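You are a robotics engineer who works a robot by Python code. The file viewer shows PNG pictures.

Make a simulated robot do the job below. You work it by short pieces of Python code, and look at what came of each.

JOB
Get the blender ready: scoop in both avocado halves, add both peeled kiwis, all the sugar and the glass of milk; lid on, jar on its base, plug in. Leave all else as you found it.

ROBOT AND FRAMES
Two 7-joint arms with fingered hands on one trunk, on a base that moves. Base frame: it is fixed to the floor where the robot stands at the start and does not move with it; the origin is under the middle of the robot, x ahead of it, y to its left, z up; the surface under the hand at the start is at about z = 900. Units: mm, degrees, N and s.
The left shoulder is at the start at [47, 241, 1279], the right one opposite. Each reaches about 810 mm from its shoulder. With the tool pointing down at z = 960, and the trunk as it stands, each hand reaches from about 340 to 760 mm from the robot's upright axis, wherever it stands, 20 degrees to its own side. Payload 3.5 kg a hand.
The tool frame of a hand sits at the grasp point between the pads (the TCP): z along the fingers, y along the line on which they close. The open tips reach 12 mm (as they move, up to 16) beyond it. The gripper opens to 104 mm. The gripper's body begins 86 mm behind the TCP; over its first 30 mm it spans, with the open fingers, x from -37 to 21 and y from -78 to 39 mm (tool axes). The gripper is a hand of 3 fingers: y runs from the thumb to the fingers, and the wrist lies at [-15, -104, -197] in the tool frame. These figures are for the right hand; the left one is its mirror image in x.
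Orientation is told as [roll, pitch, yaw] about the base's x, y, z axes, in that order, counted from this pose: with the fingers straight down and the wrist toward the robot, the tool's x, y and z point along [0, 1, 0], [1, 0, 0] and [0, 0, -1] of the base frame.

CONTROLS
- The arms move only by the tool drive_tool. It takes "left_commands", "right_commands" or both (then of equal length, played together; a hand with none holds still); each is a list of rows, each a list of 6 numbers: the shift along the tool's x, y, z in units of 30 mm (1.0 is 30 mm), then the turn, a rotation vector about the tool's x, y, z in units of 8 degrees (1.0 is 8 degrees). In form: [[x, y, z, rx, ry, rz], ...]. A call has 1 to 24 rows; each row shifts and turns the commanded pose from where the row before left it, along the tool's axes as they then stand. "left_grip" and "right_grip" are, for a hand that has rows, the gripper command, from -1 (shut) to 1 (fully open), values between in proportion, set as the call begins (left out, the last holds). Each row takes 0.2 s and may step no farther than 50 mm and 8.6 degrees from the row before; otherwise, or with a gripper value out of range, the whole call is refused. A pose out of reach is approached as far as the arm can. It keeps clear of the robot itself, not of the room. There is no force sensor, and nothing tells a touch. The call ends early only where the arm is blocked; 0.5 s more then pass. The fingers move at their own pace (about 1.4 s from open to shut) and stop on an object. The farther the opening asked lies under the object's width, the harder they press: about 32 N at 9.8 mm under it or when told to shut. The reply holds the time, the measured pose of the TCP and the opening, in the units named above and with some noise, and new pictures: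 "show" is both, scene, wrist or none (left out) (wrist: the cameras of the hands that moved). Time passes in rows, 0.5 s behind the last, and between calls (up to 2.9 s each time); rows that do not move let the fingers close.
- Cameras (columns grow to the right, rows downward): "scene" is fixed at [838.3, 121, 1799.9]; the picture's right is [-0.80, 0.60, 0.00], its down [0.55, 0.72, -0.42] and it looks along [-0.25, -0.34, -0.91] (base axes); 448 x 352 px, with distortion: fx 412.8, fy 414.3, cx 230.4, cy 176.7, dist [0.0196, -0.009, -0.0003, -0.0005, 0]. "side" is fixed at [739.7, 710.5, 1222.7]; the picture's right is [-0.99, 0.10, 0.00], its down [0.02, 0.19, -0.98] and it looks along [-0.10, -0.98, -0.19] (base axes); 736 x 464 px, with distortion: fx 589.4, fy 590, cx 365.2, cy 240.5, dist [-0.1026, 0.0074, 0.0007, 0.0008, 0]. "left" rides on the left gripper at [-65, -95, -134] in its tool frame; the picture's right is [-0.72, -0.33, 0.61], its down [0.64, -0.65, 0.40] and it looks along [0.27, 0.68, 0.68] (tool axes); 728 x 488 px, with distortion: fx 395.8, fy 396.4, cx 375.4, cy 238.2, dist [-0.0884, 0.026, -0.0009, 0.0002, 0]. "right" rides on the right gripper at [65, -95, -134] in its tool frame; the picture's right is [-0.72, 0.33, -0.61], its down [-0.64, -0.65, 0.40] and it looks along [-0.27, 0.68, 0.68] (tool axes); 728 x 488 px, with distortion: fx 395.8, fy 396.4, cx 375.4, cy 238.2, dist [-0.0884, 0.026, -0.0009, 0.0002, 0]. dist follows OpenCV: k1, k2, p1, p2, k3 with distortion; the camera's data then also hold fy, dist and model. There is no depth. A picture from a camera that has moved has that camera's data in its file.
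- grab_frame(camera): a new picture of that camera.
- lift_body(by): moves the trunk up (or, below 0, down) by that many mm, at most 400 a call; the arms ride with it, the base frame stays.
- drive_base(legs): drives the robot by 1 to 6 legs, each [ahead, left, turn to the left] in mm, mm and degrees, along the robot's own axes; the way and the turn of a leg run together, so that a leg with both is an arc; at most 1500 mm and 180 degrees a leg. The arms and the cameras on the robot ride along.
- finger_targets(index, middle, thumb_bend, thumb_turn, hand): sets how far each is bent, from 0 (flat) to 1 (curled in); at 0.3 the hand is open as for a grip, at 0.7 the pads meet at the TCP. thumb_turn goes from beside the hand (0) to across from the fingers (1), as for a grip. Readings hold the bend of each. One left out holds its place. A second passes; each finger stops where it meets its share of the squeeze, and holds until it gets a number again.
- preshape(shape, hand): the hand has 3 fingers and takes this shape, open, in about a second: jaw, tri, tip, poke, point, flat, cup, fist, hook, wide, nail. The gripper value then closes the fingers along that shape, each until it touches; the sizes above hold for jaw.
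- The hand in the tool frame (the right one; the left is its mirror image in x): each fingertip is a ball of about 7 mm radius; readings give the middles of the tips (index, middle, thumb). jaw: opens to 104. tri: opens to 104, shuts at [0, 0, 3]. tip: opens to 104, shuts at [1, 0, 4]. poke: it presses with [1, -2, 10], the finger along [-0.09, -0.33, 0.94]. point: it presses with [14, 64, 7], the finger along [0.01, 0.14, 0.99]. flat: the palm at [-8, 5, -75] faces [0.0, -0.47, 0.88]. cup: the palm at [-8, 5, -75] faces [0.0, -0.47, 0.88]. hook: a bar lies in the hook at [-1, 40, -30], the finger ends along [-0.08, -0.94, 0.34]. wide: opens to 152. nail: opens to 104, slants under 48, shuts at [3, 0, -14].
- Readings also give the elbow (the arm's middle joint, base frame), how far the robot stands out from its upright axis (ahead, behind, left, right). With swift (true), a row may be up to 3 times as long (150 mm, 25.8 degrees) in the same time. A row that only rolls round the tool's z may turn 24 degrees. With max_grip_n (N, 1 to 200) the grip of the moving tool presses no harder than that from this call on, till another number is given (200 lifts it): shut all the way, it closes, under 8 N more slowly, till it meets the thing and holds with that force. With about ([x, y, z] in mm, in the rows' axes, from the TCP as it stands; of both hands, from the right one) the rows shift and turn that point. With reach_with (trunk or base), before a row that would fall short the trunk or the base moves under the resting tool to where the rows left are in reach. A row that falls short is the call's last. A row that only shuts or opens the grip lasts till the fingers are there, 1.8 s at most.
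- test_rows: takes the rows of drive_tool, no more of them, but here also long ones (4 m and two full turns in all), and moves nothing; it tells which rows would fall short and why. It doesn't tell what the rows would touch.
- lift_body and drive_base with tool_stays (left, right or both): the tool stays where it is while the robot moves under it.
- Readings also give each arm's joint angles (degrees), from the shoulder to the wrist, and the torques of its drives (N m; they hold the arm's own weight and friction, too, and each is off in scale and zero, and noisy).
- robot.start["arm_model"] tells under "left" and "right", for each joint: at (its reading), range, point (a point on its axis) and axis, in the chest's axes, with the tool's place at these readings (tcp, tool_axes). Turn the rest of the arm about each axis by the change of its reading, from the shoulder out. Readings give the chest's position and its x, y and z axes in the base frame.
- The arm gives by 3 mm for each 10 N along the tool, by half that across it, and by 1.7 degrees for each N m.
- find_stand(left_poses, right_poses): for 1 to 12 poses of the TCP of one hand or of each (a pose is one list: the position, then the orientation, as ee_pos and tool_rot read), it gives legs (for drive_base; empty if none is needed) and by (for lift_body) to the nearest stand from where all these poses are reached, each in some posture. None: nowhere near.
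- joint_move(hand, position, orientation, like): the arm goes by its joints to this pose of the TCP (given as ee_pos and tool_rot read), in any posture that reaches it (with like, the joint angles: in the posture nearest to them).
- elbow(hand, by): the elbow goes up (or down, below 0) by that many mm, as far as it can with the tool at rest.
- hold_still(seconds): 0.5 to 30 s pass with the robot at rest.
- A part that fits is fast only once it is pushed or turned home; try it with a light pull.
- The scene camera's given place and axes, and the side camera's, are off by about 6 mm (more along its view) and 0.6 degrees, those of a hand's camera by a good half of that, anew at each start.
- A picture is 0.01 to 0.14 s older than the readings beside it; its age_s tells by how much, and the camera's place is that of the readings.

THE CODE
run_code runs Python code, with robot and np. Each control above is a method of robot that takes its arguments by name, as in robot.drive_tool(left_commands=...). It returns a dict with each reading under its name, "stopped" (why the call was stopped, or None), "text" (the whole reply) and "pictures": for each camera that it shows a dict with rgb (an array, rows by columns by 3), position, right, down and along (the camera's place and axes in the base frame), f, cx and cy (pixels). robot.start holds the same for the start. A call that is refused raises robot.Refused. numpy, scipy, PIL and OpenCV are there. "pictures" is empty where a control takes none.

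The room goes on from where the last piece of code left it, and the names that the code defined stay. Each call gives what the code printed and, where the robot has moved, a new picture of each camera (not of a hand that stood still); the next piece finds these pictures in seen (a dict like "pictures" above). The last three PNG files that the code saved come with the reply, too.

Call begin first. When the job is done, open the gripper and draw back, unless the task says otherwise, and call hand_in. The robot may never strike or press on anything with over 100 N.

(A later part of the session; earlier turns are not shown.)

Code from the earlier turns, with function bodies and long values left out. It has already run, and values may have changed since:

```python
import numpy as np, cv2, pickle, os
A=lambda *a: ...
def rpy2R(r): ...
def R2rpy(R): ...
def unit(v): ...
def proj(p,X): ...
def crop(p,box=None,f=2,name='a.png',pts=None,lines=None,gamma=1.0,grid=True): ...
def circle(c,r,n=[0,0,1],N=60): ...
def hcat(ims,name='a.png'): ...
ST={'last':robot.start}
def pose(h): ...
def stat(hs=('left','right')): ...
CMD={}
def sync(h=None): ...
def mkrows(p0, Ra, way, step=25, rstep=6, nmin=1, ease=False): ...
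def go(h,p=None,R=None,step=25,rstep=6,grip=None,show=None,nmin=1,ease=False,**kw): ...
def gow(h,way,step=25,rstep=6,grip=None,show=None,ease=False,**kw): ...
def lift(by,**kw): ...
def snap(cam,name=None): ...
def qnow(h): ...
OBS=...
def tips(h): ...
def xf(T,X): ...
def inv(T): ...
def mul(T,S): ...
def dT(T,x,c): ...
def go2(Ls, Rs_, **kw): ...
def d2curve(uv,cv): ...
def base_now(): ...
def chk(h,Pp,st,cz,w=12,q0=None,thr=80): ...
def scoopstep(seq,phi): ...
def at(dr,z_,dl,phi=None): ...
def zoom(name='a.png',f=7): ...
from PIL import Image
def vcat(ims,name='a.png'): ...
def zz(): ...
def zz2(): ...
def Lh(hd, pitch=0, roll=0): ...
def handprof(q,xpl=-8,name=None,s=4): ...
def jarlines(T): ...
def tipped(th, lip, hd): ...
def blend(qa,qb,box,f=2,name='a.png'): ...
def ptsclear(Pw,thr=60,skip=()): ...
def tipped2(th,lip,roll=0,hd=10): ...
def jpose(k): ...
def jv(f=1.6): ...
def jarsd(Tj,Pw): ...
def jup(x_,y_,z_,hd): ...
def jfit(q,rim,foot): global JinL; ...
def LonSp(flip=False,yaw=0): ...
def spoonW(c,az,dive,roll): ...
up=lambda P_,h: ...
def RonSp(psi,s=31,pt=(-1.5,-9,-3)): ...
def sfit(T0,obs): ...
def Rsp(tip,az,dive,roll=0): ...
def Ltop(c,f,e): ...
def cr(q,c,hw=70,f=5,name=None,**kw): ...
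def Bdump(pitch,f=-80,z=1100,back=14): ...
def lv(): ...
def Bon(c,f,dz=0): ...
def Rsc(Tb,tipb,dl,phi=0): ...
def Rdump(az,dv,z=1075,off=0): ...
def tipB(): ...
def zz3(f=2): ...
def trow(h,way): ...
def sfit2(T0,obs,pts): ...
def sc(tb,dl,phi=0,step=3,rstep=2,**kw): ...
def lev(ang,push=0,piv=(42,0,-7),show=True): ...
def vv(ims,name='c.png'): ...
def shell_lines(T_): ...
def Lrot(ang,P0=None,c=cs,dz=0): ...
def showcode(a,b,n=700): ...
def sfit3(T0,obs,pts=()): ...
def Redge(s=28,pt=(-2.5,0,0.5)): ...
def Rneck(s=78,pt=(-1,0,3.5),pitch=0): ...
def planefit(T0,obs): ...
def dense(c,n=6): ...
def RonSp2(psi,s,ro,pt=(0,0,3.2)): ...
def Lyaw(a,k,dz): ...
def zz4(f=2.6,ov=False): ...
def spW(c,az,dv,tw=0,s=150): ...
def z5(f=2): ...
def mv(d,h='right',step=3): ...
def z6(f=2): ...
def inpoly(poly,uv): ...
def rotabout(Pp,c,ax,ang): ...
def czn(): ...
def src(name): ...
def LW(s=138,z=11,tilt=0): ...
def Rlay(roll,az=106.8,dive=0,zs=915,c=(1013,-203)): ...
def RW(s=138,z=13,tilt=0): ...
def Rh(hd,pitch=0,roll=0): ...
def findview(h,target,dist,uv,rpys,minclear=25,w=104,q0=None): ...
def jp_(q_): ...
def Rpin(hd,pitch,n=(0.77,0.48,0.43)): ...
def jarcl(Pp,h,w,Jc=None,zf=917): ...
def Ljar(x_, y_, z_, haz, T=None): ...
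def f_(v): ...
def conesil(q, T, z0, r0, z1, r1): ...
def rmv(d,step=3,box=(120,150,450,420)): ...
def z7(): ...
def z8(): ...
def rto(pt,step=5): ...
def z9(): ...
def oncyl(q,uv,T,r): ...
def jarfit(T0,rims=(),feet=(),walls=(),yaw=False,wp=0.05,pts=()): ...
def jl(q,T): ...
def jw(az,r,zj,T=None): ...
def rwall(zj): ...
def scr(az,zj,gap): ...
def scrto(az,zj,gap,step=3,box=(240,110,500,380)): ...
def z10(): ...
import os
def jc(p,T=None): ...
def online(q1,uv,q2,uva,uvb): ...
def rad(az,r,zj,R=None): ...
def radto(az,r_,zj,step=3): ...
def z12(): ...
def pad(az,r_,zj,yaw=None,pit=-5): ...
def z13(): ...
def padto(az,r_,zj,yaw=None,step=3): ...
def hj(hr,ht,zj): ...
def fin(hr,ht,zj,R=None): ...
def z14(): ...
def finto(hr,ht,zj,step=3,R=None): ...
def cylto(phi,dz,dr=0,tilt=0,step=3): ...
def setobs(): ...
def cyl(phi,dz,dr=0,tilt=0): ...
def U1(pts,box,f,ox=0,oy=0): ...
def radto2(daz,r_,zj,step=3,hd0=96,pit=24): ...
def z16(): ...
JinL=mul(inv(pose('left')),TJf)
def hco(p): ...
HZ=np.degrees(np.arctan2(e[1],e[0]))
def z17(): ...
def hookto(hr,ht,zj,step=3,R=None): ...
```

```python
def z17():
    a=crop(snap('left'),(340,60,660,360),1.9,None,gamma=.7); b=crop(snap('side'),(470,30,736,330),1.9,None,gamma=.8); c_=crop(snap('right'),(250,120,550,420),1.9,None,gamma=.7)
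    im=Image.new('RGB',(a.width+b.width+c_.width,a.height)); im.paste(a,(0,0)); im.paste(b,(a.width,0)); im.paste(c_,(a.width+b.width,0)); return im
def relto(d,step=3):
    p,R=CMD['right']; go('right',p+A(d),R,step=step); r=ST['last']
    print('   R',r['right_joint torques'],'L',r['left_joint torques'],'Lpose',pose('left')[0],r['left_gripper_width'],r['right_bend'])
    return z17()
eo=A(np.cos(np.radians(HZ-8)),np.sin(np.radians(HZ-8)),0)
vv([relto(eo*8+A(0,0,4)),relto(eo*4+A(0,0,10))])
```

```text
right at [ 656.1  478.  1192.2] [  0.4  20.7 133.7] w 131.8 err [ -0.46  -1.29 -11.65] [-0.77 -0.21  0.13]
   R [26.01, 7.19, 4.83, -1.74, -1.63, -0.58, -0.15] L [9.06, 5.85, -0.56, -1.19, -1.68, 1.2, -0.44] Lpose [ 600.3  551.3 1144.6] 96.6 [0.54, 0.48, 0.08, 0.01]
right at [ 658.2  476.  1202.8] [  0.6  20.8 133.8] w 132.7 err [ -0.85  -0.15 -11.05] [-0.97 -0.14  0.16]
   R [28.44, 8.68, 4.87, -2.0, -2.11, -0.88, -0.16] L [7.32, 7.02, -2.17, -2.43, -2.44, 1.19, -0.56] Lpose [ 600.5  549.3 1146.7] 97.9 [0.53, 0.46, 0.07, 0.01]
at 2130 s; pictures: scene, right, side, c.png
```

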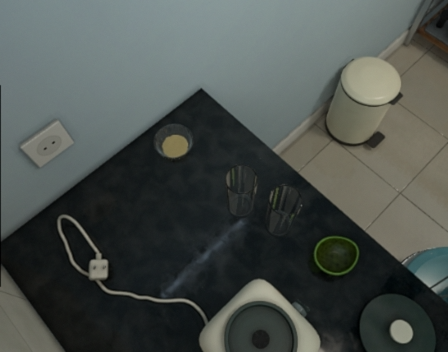

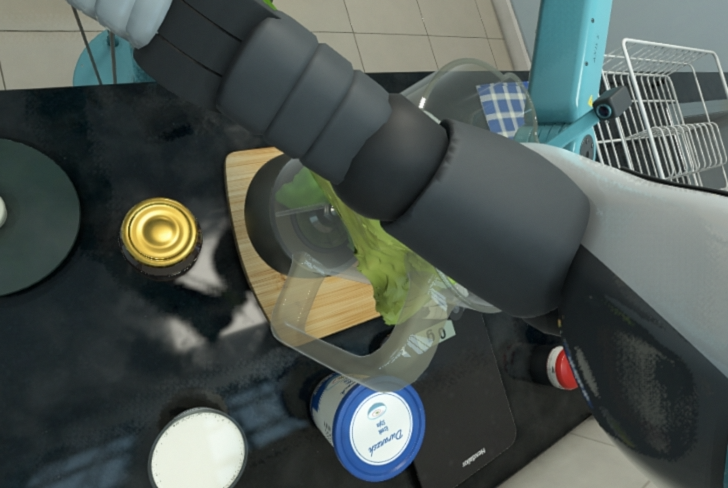

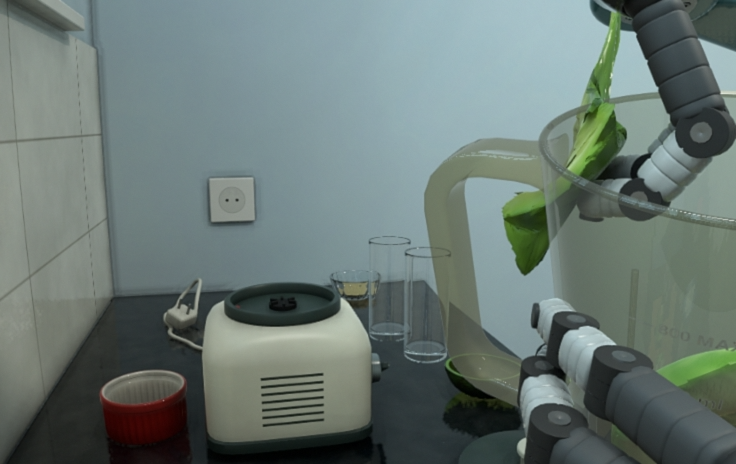

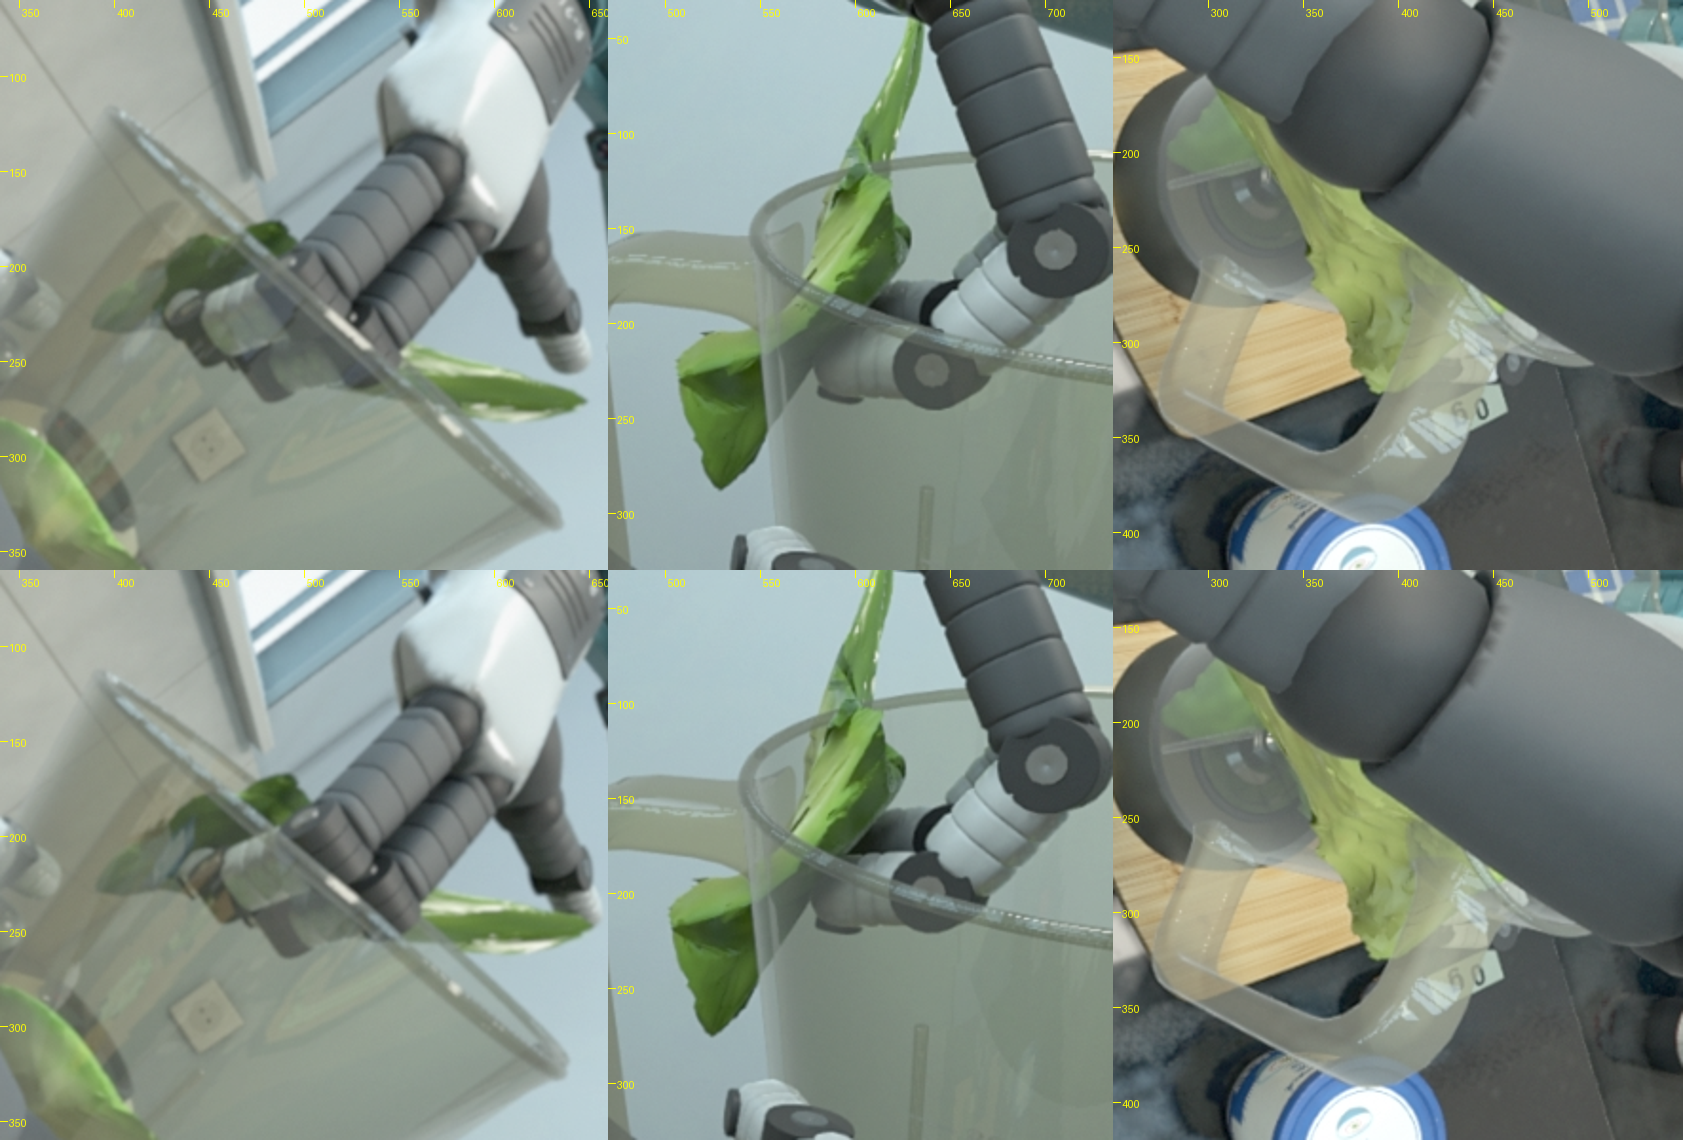

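```python
vv([relto(-eo*4+A(0,0,-14),2),relto(-eo*4+A(0,0,-14),2),relto(-eo*3+A(0,0,-10),2)])
```

```text
right at [ 655.9  478.  1190.5] [  0.3  20.5 133.6] w 131.8 err [-0.66 -1.29 -9.35] [-0.56 -0.14  0.06]
   R [23.22, 6.43, 4.65, -1.11, -1.25, -0.5, -0.08] L [10.67, 4.81, 1.04, -0.81, -0.95, 1.26, -0.39] Lpose [ 600.1  552.  1140.8] 97.7 [0.55, 0.49, 0.07, 0.01]
right at [ 652.9  480.  1177.7] [  0.2  20.3 133.6] w 129.7 err [-1.17 -2.42 -8.15] [-0.35 -0.07  0.1 ]
   R [20.39, 5.22, 4.15, -0.13, -1.1, -0.2, 0.0] L [14.27, 2.53, 3.09, 0.65, 0.21, 1.64, -0.2] Lpose [ 598.6  553.3 1138.5] 91.0 [0.58, 0.52, 0.07, 0.01]
right at [ 651.4  481.2 1169.7] [  0.   19.9 133.3] w 128.6 err [-0.81 -3.57 -6.15] [ 0.07  0.07 -0.13]
   R [18.63, 3.31, 3.41, -0.52, -0.85, 0.01, -0.09] L [16.3, 0.73, 4.7, 1.93, 0.95, 1.72, -0.08] Lpose [ 599.1  555.9 1136.9] 92.8 [0.61, 0.55, 0.07, 0.01]
at 2136 s; pictures: scene, right, left, side, c.png
```

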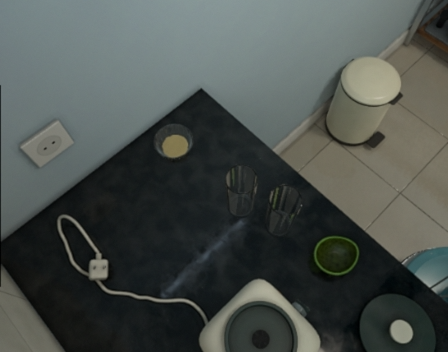

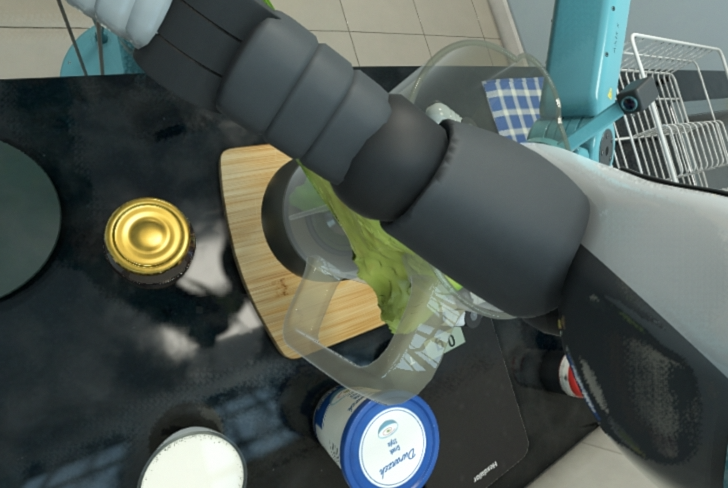

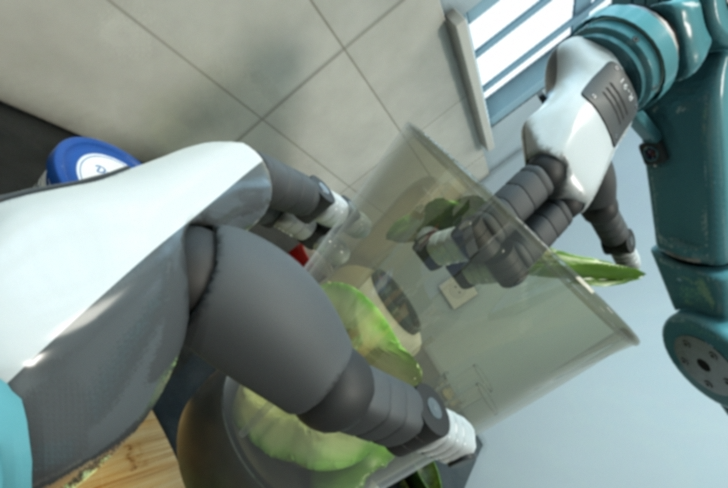

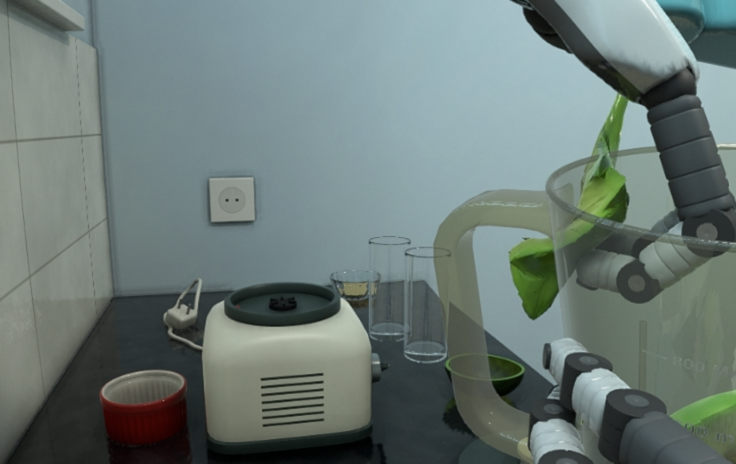

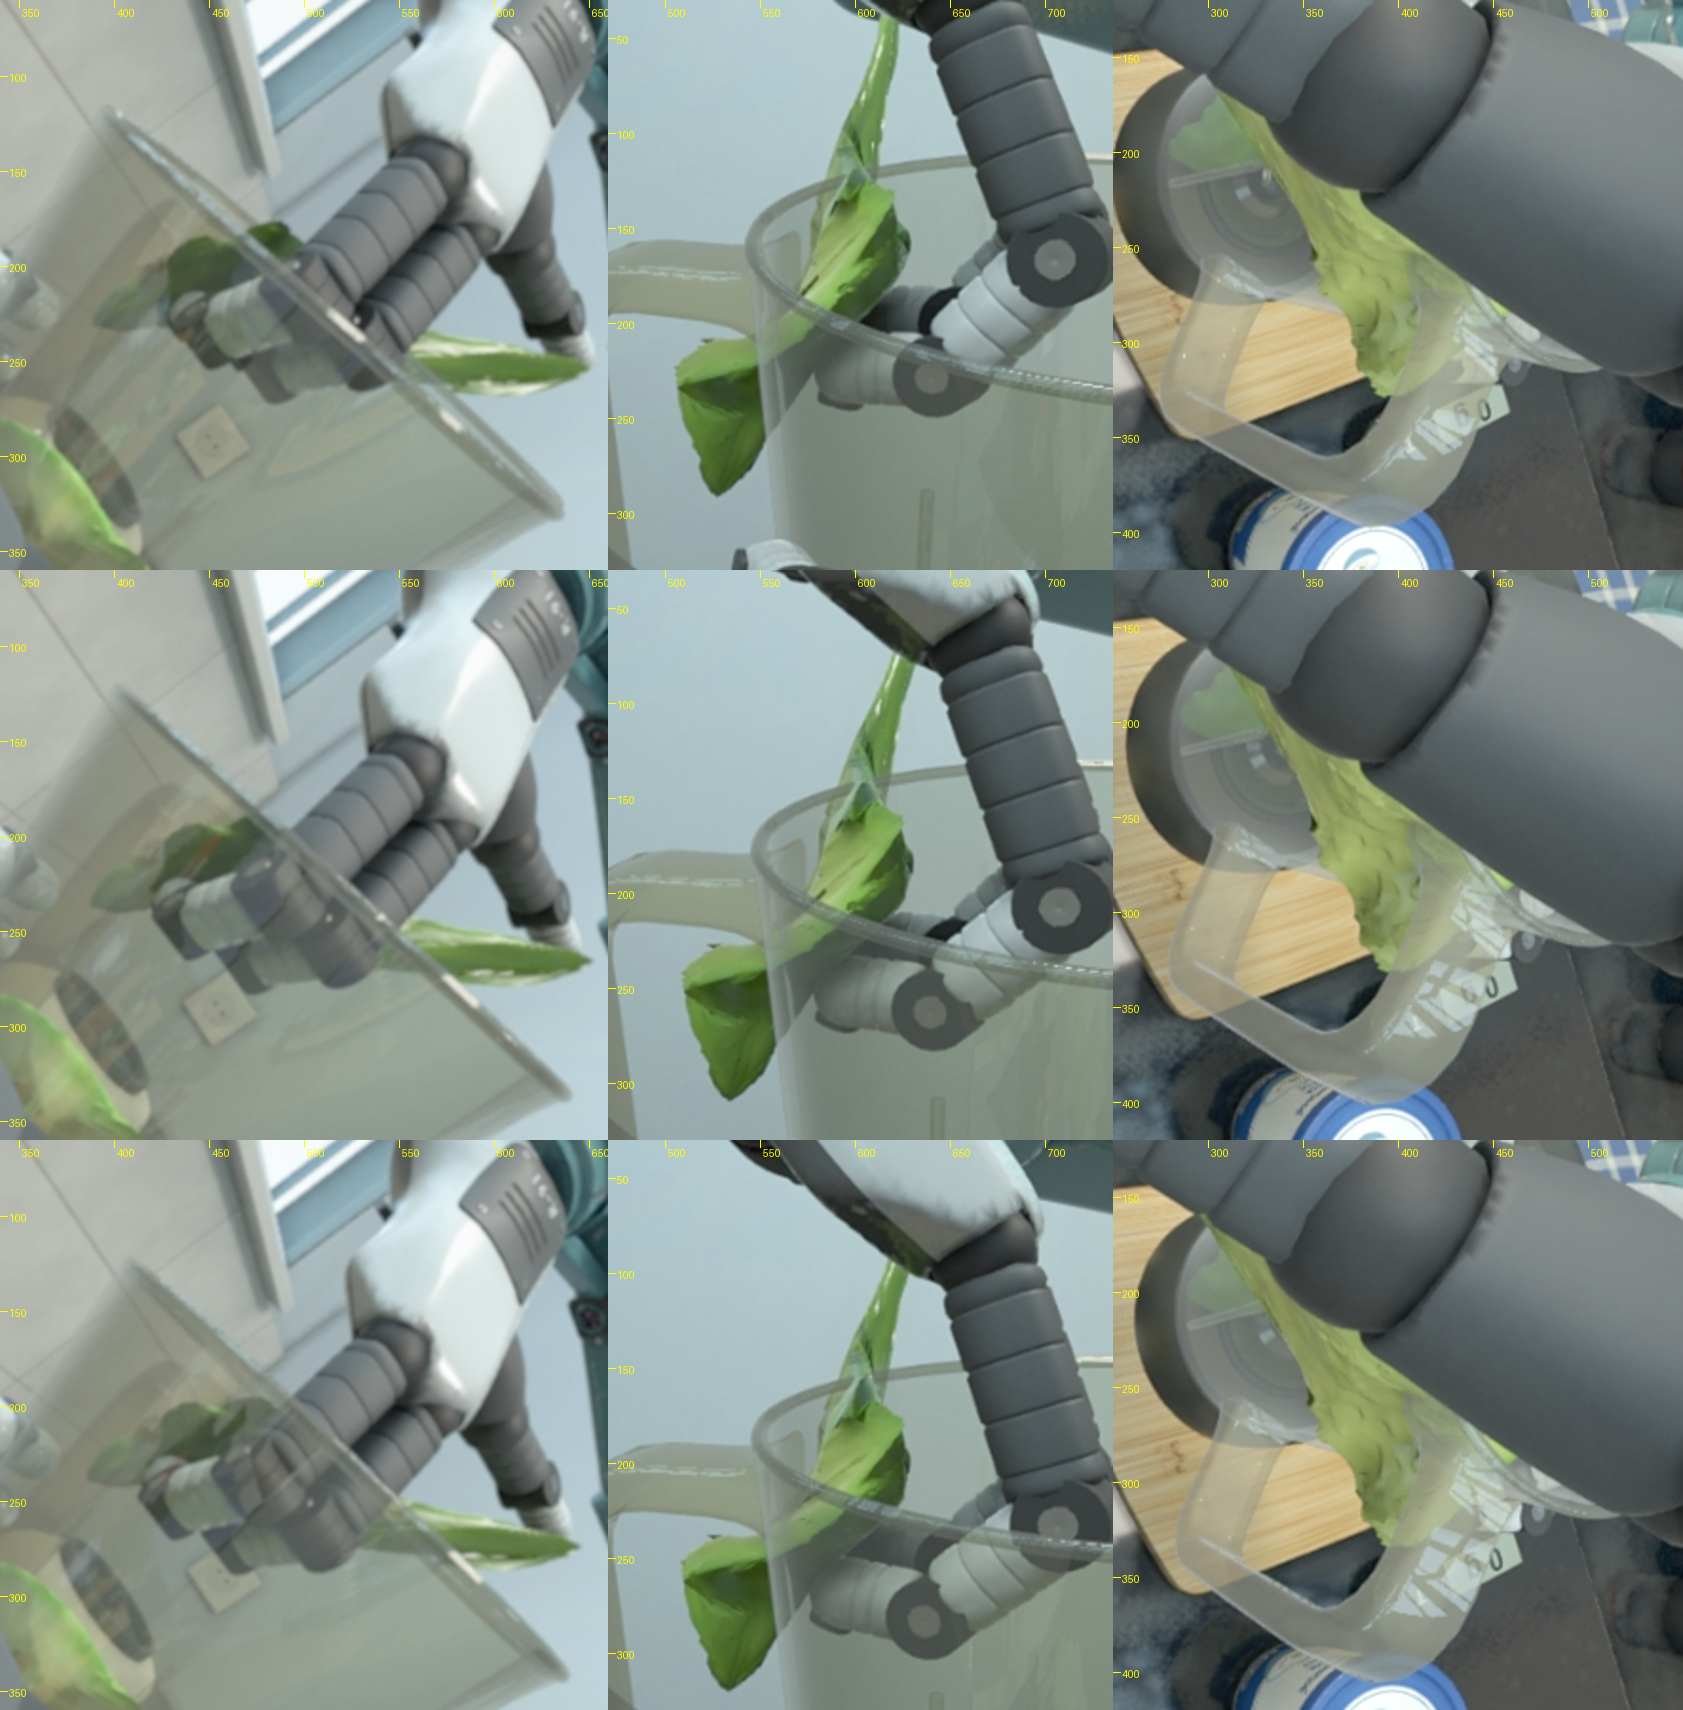

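```python
_=relto(-eo*7+A(0,0,-6),2)
a=snap('left'); c_=snap('side'); b=snap('right')
TJn=mul(pose('left'),JinL)
print(ST['last']['left_fingertips'])
hcat([crop(a,(150,80,670,488),2,None,gamma=.7,lines=jarlines(TJn)[:3]),crop(c_,(420,100,736,464),2.2,None,gamma=.7,lines=jarlines(TJn)[:3])],'c.png')
crop(b,(200,0,650,420),2,'d.png',gamma=.7,lines=jarlines(TJn)[:3])
```

```text
right at [ 647.4  486.  1164.3] [ -0.1  19.8 133.2] w 127.3 err [-0.46 -4.25 -5.55] [ 0.21  0.07 -0.2 ]
   R [16.86, 1.11, 3.64, 0.68, -0.11, 0.2, 0.1] L [17.45, -1.8, 5.37, 2.64, 1.37, 1.32, 0.0] Lpose [ 597.8  555.3 1133.7] 90.2 [0.64, 0.57, 0.07, 0.01]
[[-6.2, 56.1, 3.5], [11.5, 53.0, 4.2], [-4.5, -57.4, 2.5]]
at 2138 s; pictures: scene, right, side, c.png, d.png
```

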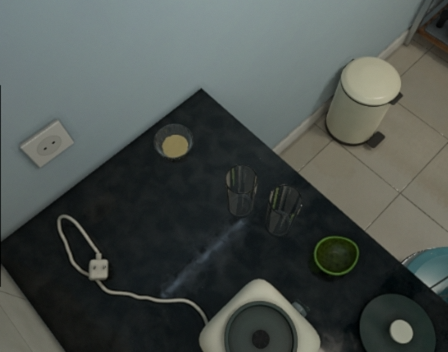

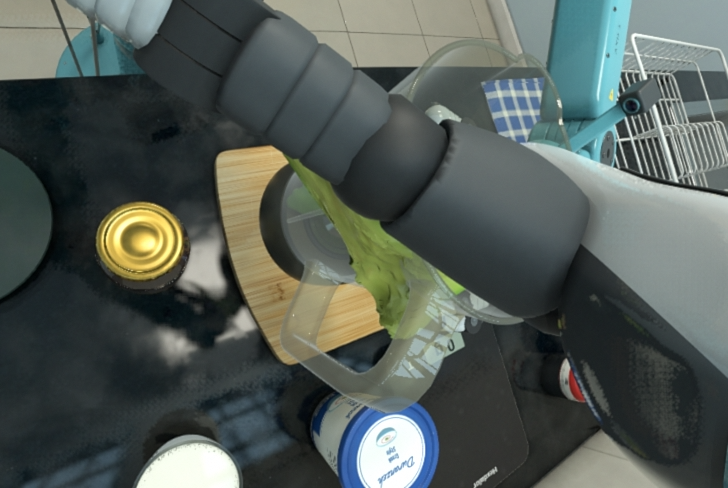

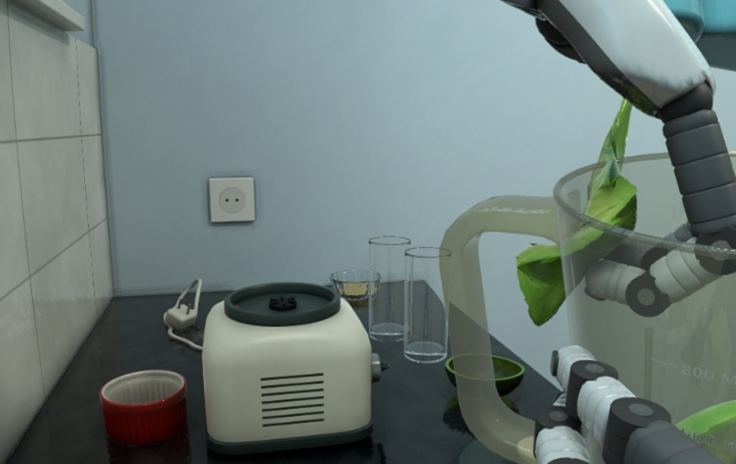

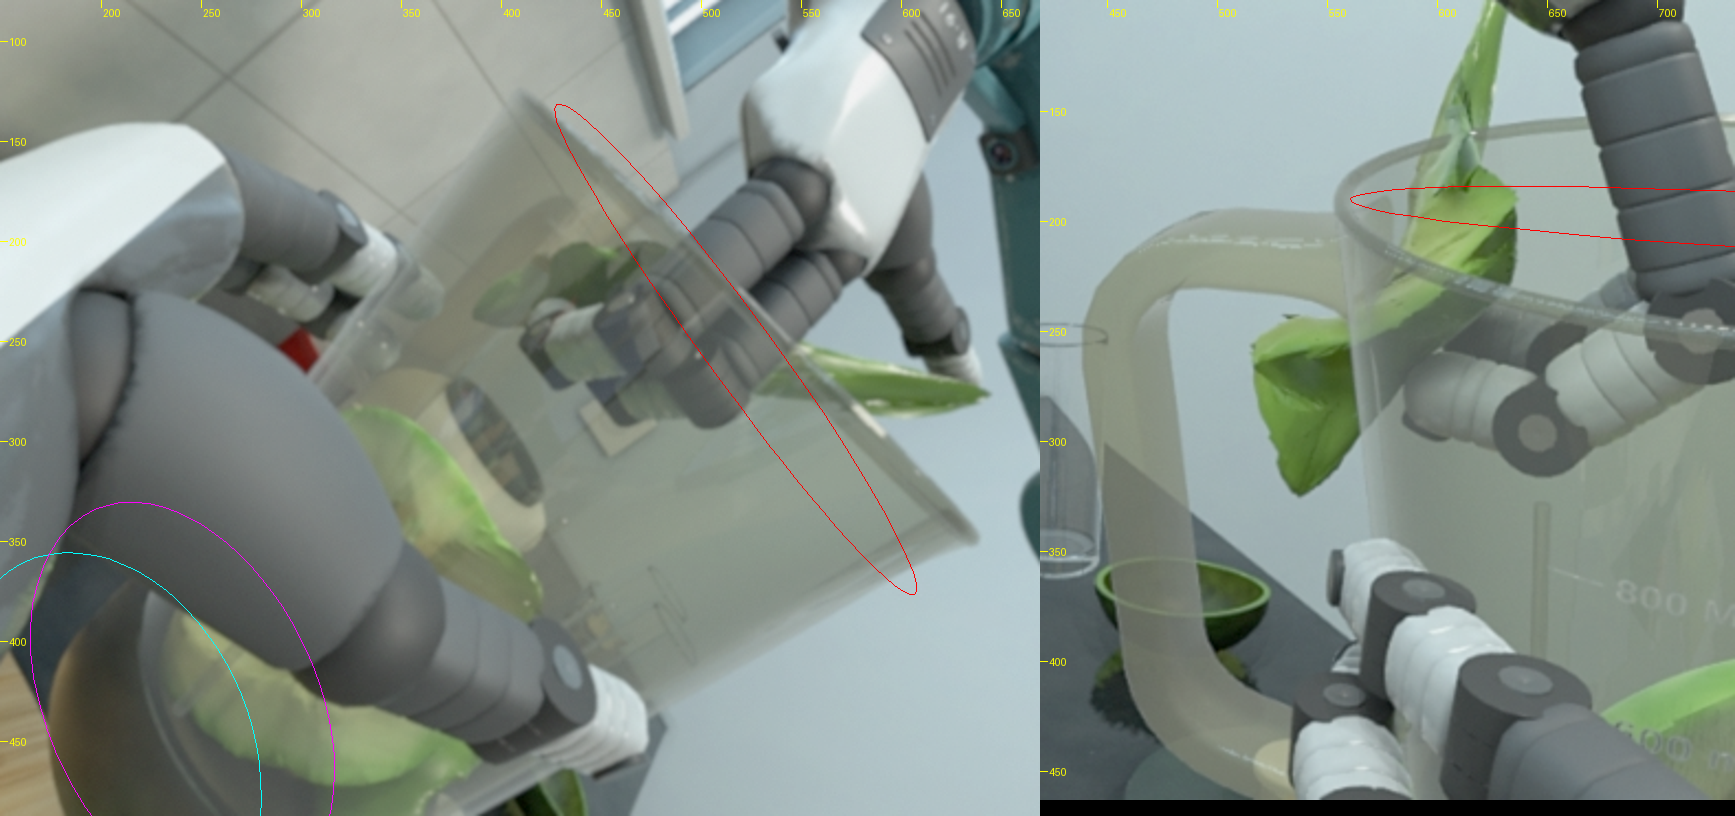

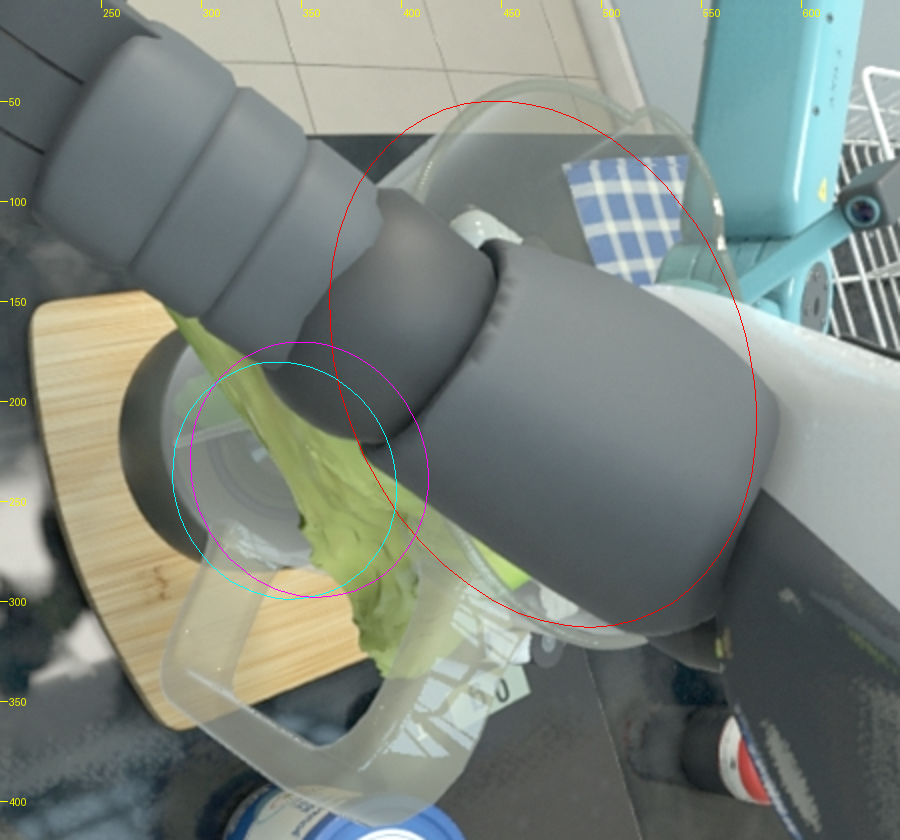

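```python
rims=[(a,U1([(517,90),(978,541),(640,205),(870,420)],(150,80),2)),
      (c_,U1([(1336,200),(1365,165),(1420,140),(1520,122),(1350,245),(1400,275),(1500,308),(1600,330),(1720,343)],(420,100),2.2,1040)),
      (b,U1([(600,650),(540,632),(725,245),(470,570)],(200,0),2))]
feet=[(b,U1([(118,430),(130,380),(170,335),(135,500),(195,560)],(200,0),2)),(a,U1([(48,740),(70,640),(130,580)],(150,80),2))]
walls=[(a,U1([(450,170),(330,360),(850,600),(680,700)],(150,80),2)),(c_,U1([(1355,360),(1372,520)],(420,100),2.2,1040))]
T00=dT(TJn,np.r_[0,0,0,-8,6,0],A(0,0,115))
TJf=jarfit(TJn,rims,feet,walls,wp=0.01); print(TJf[0],TJf[1][:,2],np.degrees(np.arccos(TJf[1][2,2])))
hcat([crop(a,(150,80,670,488),1.6,None,gamma=.7,lines=jarlines(TJf)[:3]),crop(c_,(420,100,736,464),1.8,None,gamma=.7,lines=jarlines(TJf)),crop(b,(200,0,650,420),1.55,None,gamma=.7,lines=jarlines(TJf))],'c.png')
```

```text
[-2.5 -3.   5.  -9.1  8.7] rms 5.66
[ 576.17  528.57 1028.02] [0.15 0.12 0.98] 11.152055221624687
at 2138 s; pictures: none, as the robot has not moved
```

```python
cR=circle(A(0,0,174),60.7); cF=circle(A(0,0,0),50)
for q,uv in rims: print('rim',d2curve(np.array(uv),proj(q,xf(TJf,cR))).round(1))
for q,uv in feet: print('foot',d2curve(np.array(uv),proj(q,xf(TJf,cF))).round(1))
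hcat([crop(a,(150,80,670,488),1.6,None,gamma=.7,lines=jarlines(TJf)[:3]),crop(c_,(420,100,736,464),1.8,None,gamma=.7,lines=jarlines(TJf)),crop(b,(200,0,650,420),1.55,None,gamma=.7,lines=jarlines(TJf))],'e.png')
```

```text
rim [ 9.7 16.2  5.3  4.3]
rim [2.  0.2 1.  1.  0.4 0.9 1.1 2.1 1.4]
rim [0.8 0.1 3.5 2. ]
foot [1.6 0.3 3.8 2.9 5.4]
foot [ 1.5  9.9 21.8]
at 2138 s; pictures: none, as the robot has not moved
```

View /workdir/runs/start0/e.png

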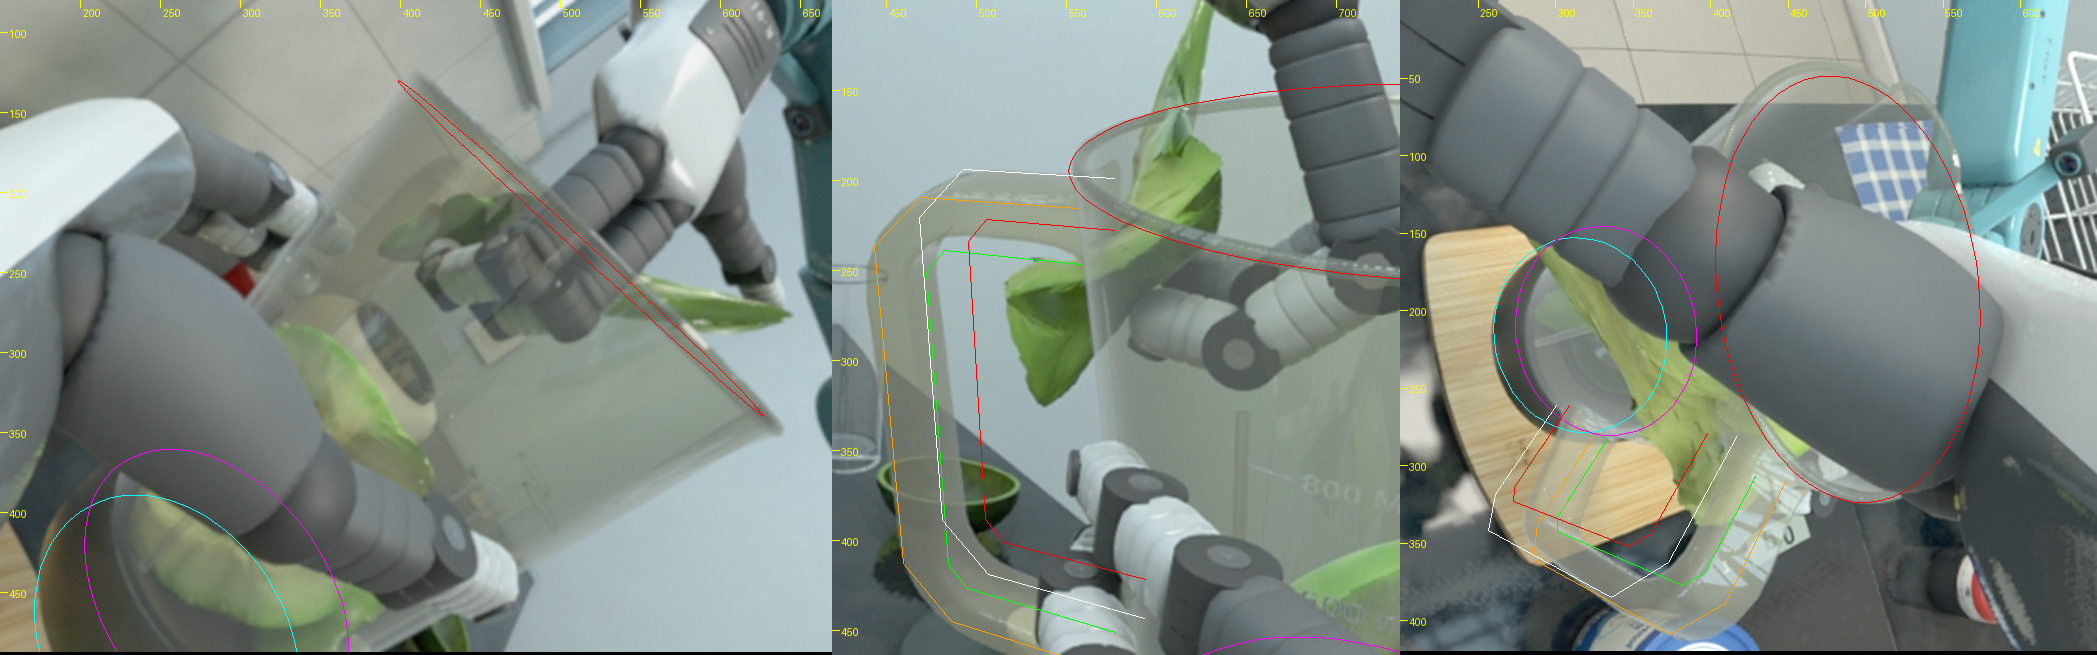

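```python
src('hcat'); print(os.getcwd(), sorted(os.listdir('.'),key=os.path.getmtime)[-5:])
```

```text
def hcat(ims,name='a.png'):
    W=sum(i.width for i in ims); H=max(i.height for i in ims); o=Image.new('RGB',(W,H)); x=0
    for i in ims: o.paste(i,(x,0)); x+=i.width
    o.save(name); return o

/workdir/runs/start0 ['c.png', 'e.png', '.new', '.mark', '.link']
at 2138 s; pictures: none, as the robot has not moved
```

```python
rims[0]=(a,U1([(517,90),(640,205),(870,420)],(150,80),2)); feet[1]=(a,U1([(48,740)],(150,80),2))
TJf=jarfit(TJf,rims,feet,walls,wp=0.01); print(TJf[0],TJf[1][:,2])
JinL=mul(inv(pose('left')),TJf)
e=-TJf[1][:,0]; HZ=np.degrees(np.arctan2(e[1],e[0])); print(HZ)
RinL=mul(inv(CMD['left']),CMD['right'])
Pl=Ljar(603,533,927,HZ); Pr=mul(Pl,RinL)
print(chk('left',Pl,base_now(),czn(),w=95,thr=30),chk('right',Pr,base_now(),czn(),w=30,thr=-100))
Pm=Ljar(600,535,990,HZ)
Ls=mkrows(*CMD['left'],[Pm,Pl],7,2.0); print(len(Ls))
r=go2(Ls,[mul(l,RinL) for l in Ls]); print(r['left_joint torques'],r['right_joint torques'])
```

```text
[-0.5  0.2  0.5  0.1  0.7] rms 3.13
[ 574.31  528.91 1028.73] [0.16 0.12 0.98]
-43.66145279336296
([65, -7, -85, 7, -2, 76, 144], 30.0, {'kbowl': (11, 'hand2'), 'jar': (-33, 'hand11'), 'jarh': (20, 'hand8'), 'avoB': (14, 'hand0')}) ([83, 30, -74, 74, 89, -82, -74], 0.1, {})
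16
!! None ['left hand out of reach, approached as far as the arm can: row 6 (row 6: the arm is stretched; short by 6.0 mm and 2.0 degrees)']
left [ 604.3  552.  1104.3] err [0. 0. 0.] w 91.8
right [ 651.7  475.4 1127.1] err [0. 0. 0.] w 126.7
[18.69, -2.15, 3.79, 1.6, 2.15, 0.96, 0.14] [14.68, -0.12, 4.54, 0.41, 0.22, 0.22, -0.08]
at 2143 s; pictures: scene, right, left, side
```

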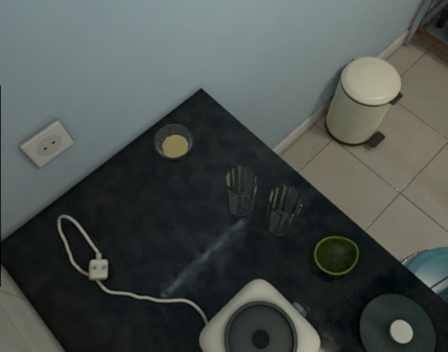

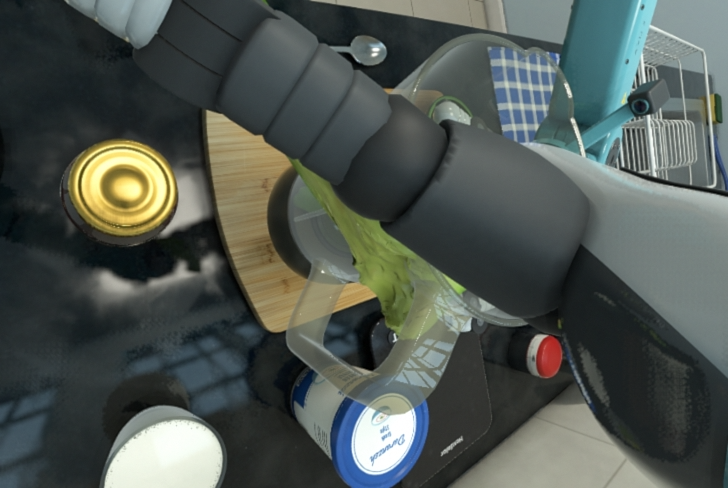

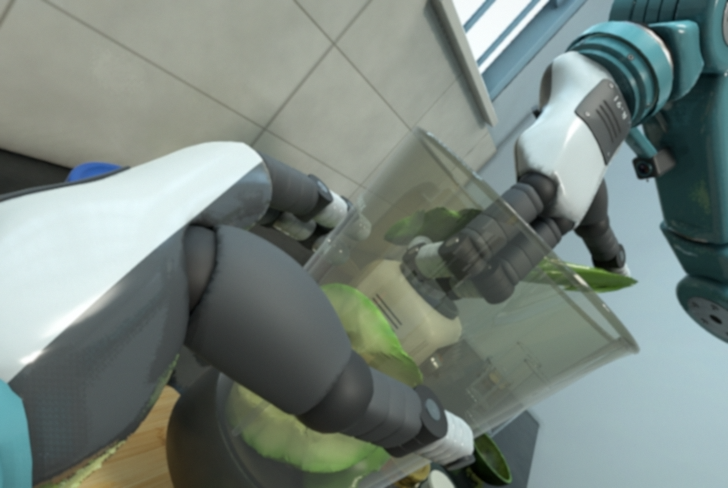

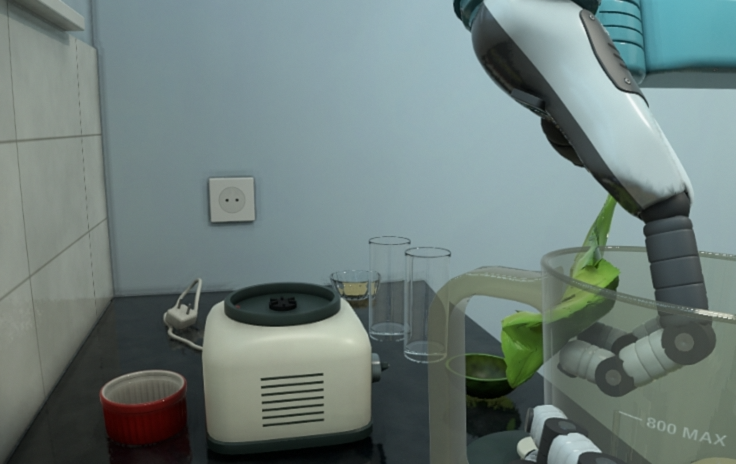

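```python
print(hco(tips('right')[0]),hco(tips('right')[1]))
T0_=mul(pose('left'),JinL); print(T0_[0],T0_[1][:,2])
p_,R_=CMD['right']; ei=T0_[1][:,0]; ez=T0_[1][:,2]
d=hco(tips('right')[1])[0]-16
gow('right',[(p_+ei*d-ez*2,R_),(p_+ei*d+ez*75,R_),(p_+ei*d+ez*130,R_)],step=8)
print(ST['last']['left_gripper_width'])
for hz in (-30,-20,-10):
    Pl=Ljar(603,533,922,hz); print(hz,Pl[0].round(),R2rpy(Pl[1]).round(),chk('left',Pl,base_now(),czn(),w=95,thr=30))
```

```text
[ 49. -18. 136.] [ 48.   1. 134.]
[595.87 537.13 994.87] [0.02 0.02 1.  ]
right at [ 631.2  499.8 1259. ] [-12.4  20.7 129.6] w 126.7 err [0.02 0.32 1.81] [0.  0.  0.1]
90.9
-30 [ 606.  547. 1032.] [-88.  -7.  -2.] ([61, -9, -84, 4, 5, 68, 137], 8.2, {'kbowl': (-4, 'hand2'), 'jar': (-30, 'hand11'), 'avoB': (5, 'fore1.0')})
-20 [ 603.  547. 1032.] [-88.  -7.   8.] ([59, -9, -81, 4, 10, 65, 131], 30.2, {'kbowl': (-5, 'hand2'), 'jar': (-28, 'hand11'), 'avoB': (-15, 'fore1.0')})
-10 [ 601.  547. 1032.] [-88.  -7.  18.] ([56, -11, -75, 4, 13, 63, 123], 50.2, {'counter': (15, 'fore1.0'), 'kbowl': (-5, 'hand2'), 'jar': (-25, 'hand11'), 'avoB': (-38, 'fore1.0')})
at 2148 s; pictures: scene, right, side
```

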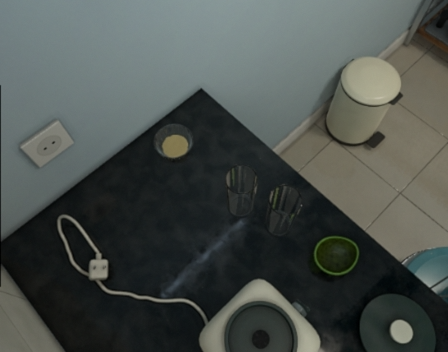

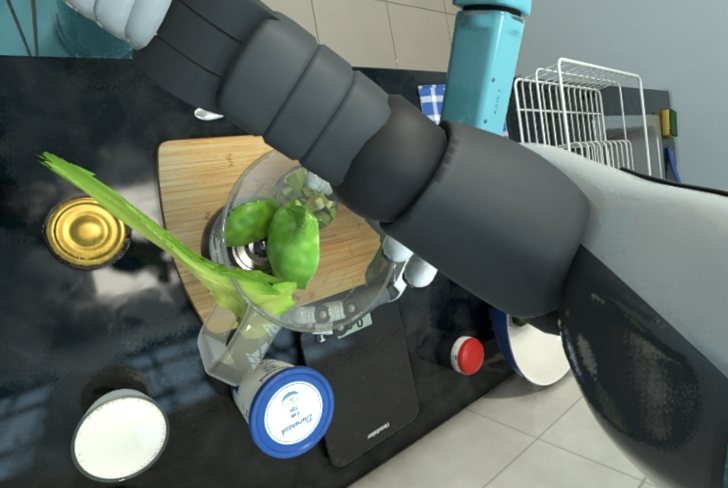

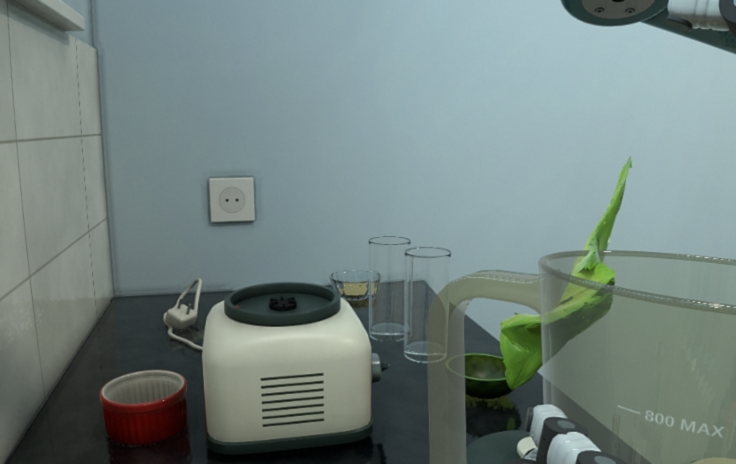

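```python
print(qnow('left').round(),czn(),OBS['kbowl'],OBS['avoB'])
for cz in (czn(),czn()-50):
  for xy in ((603,533),(630,540)):
    for hz in (-44,-30,-15):
      Pl=Ljar(*xy,920,hz); print(round(cz),xy,hz,R2rpy(Pl[1]).round(),chk('left',Pl,base_now(),cz,w=95,thr=30,q0=A(55,25,-75,70,5,25,150)))
```

```text
[ 70.  -5. -87.  10.   1.  74. 150.] 1307.4 (551.3, 626.6, 43, 987) (511, 737, 48, 953)
1307 (603, 533) -44 [-88.  -7. -16.] ([63, -5, -82, 10, -5, 73, 143], 31.2, {'kbowl': (6, 'hand2'), 'jar': (-33, 'hand11'), 'jarh': (20, 'hand8'), 'avoB': (7, 'hand0')})
1307 (603, 533) -30 [-88.  -7.  -2.] ([58, 6, -77, 35, -3, 51, 138], 0.0, {'kbowl': (-5, 'hand2'), 'jar': (-30, 'hand11'), 'avoB': (6, 'hand0')})
1307 (603, 533) -15 [-88.  -7.  13.] ([45, 15, -65, 63, -2, 23, 128], 0.0, {'kbowl': (-7, 'hand2'), 'jar': (-26, 'hand11'), 'avoB': (7, 'hand0')})
1307 (630, 540) -44 [-88.  -7. -16.] ([65, -5, -82, 10, -5, 72, 145], 51.4, {'yog': (25, 'hand6'), 'kbowl': (22, 'hand9'), 'jar': (-52, 'hand11'), 'jarh': (29, 'hand8'), 'avoB': (19, 'hand0')})
1307 (630, 540) -30 [-88.  -7.  -2.] ([62, -6, -75, 10, -4, 63, 139], 12.1, {'kbowl': (3, 'hand2'), 'jar': (-56, 'hand11'), 'avoB': (6, 'hand0')})
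1307 (630, 540) -15 [-88.  -7.  13.] ([50, 10, -66, 52, -1, 29, 129], 0.0, {'kbowl': (-8, 'hand2'), 'jar': (-54, 'hand11'), 'avoB': (6, 'hand0')})
1257 (603, 533) -44 [-88.  -7. -16.] ([68, -2, -83, 19, -5, 70, 148], 5.8, {'kbowl': (6, 'hand2'), 'jar': (-33, 'hand11'), 'jarh': (20, 'hand8'), 'avoB': (7, 'hand0')})
1257 (603, 533) -30 [-88.  -7.  -2.] ([61, 15, -77, 57, -3, 38, 143], 0.1, {'kbowl': (-5, 'hand2'), 'jar': (-30, 'hand11'), 'avoB': (6, 'hand0')})
1257 (603, 533) -15 [-88.  -7.  13.] ([49, 20, -66, 77, -1, 13, 132], 0.0, {'kbowl': (-7, 'hand2'), 'jar': (-26, 'hand11'), 'avoB': (7, 'hand0')})
1257 (630, 540) -44 [-88.  -7. -16.] ([70, -6, -82, 10, -5, 73, 148], 26.8, {'yog': (25, 'hand6'), 'kbowl': (22, 'hand9'), 'jar': (-52, 'hand11'), 'jarh': (29, 'hand8'), 'avoB': (19, 'hand0')})
1257 (630, 540) -30 [-88.  -7.  -2.] ([64, 9, -78, 42, -2, 45, 144], 0.1, {'kbowl': (3, 'hand2'), 'jar': (-56, 'hand11'), 'avoB': (6, 'hand0')})
1257 (630, 540) -15 [-88.  -7.  13.] ([53, 17, -68, 68, -1, 18, 134], 0.1, {'kbowl': (-8, 'hand2'), 'jar': (-54, 'hand11'), 'avoB': (6, 'hand0')})
at 2148 s; pictures: none, as the robot has not moved
```

```python
gow('right',[(A(640,450,1300),rpy2R([0,10,100]))],step=12)
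def Ljt(x_,y_,z_,hz,tilt):
    Pl=Ljar(x_,y_,z_,hz); ax=Pl[1][:,1].copy(); ax[2]=0; ax=unit(ax)
    for s_ in (1,-1):
        Q=rotabout(Pl,A(x_,y_,z_),ax,s_*tilt)
        if Q[1][2,2]<=Pl[1][2,2]: return Q
Pl=Ljt(618,536,1000,-30,2); gow('left',[Pl],step=5,rstep=2)
lift(-50); sync('left'); sync('right'); print(stat(), ST['last']['left_gripper_width'])
setobs(); T0_=mul(pose('left'),JinL); print(T0_[0],T0_[1][:,2])
```

```text
right at [ 639.2  450.6 1301. ] [  0.  10. 100.] w 126.7 err [-0.8  0.6  1. ] [-0.  0.  0.]
left at [ 619.4  545.6 1110.3] [-86.5  -7.4  -1.9] w 90.3 err [-1.42 -0.73  0.06] [-0.13  0.02 -0.01]
left [619.8, 545.3, 1062.1] [-86.5, -7.4, -2.0] w 91.0 q [69.3, 15.8, -85.2, 58.0, 5.5, 35.0, 142.6] elb [267.4, 829.2, 1127.9]
right [636.9, 450.0, 1252.0] [-0.1, 10.0, 100.1] w 126.5 q [96.0, 20.5, -37.4, 60.0, 81.1, -115.3, -39.8] elb [502.3, 247.6, 1280.9]
t 2153.0 base [68.9, 440.2, 20.3] chest [98.2, 452.9, 1257.3]
None 91.0
[616.92 534.74 951.89] [-0.   -0.03  1.  ]
at 2153 s; pictures: scene, right, left, side
```

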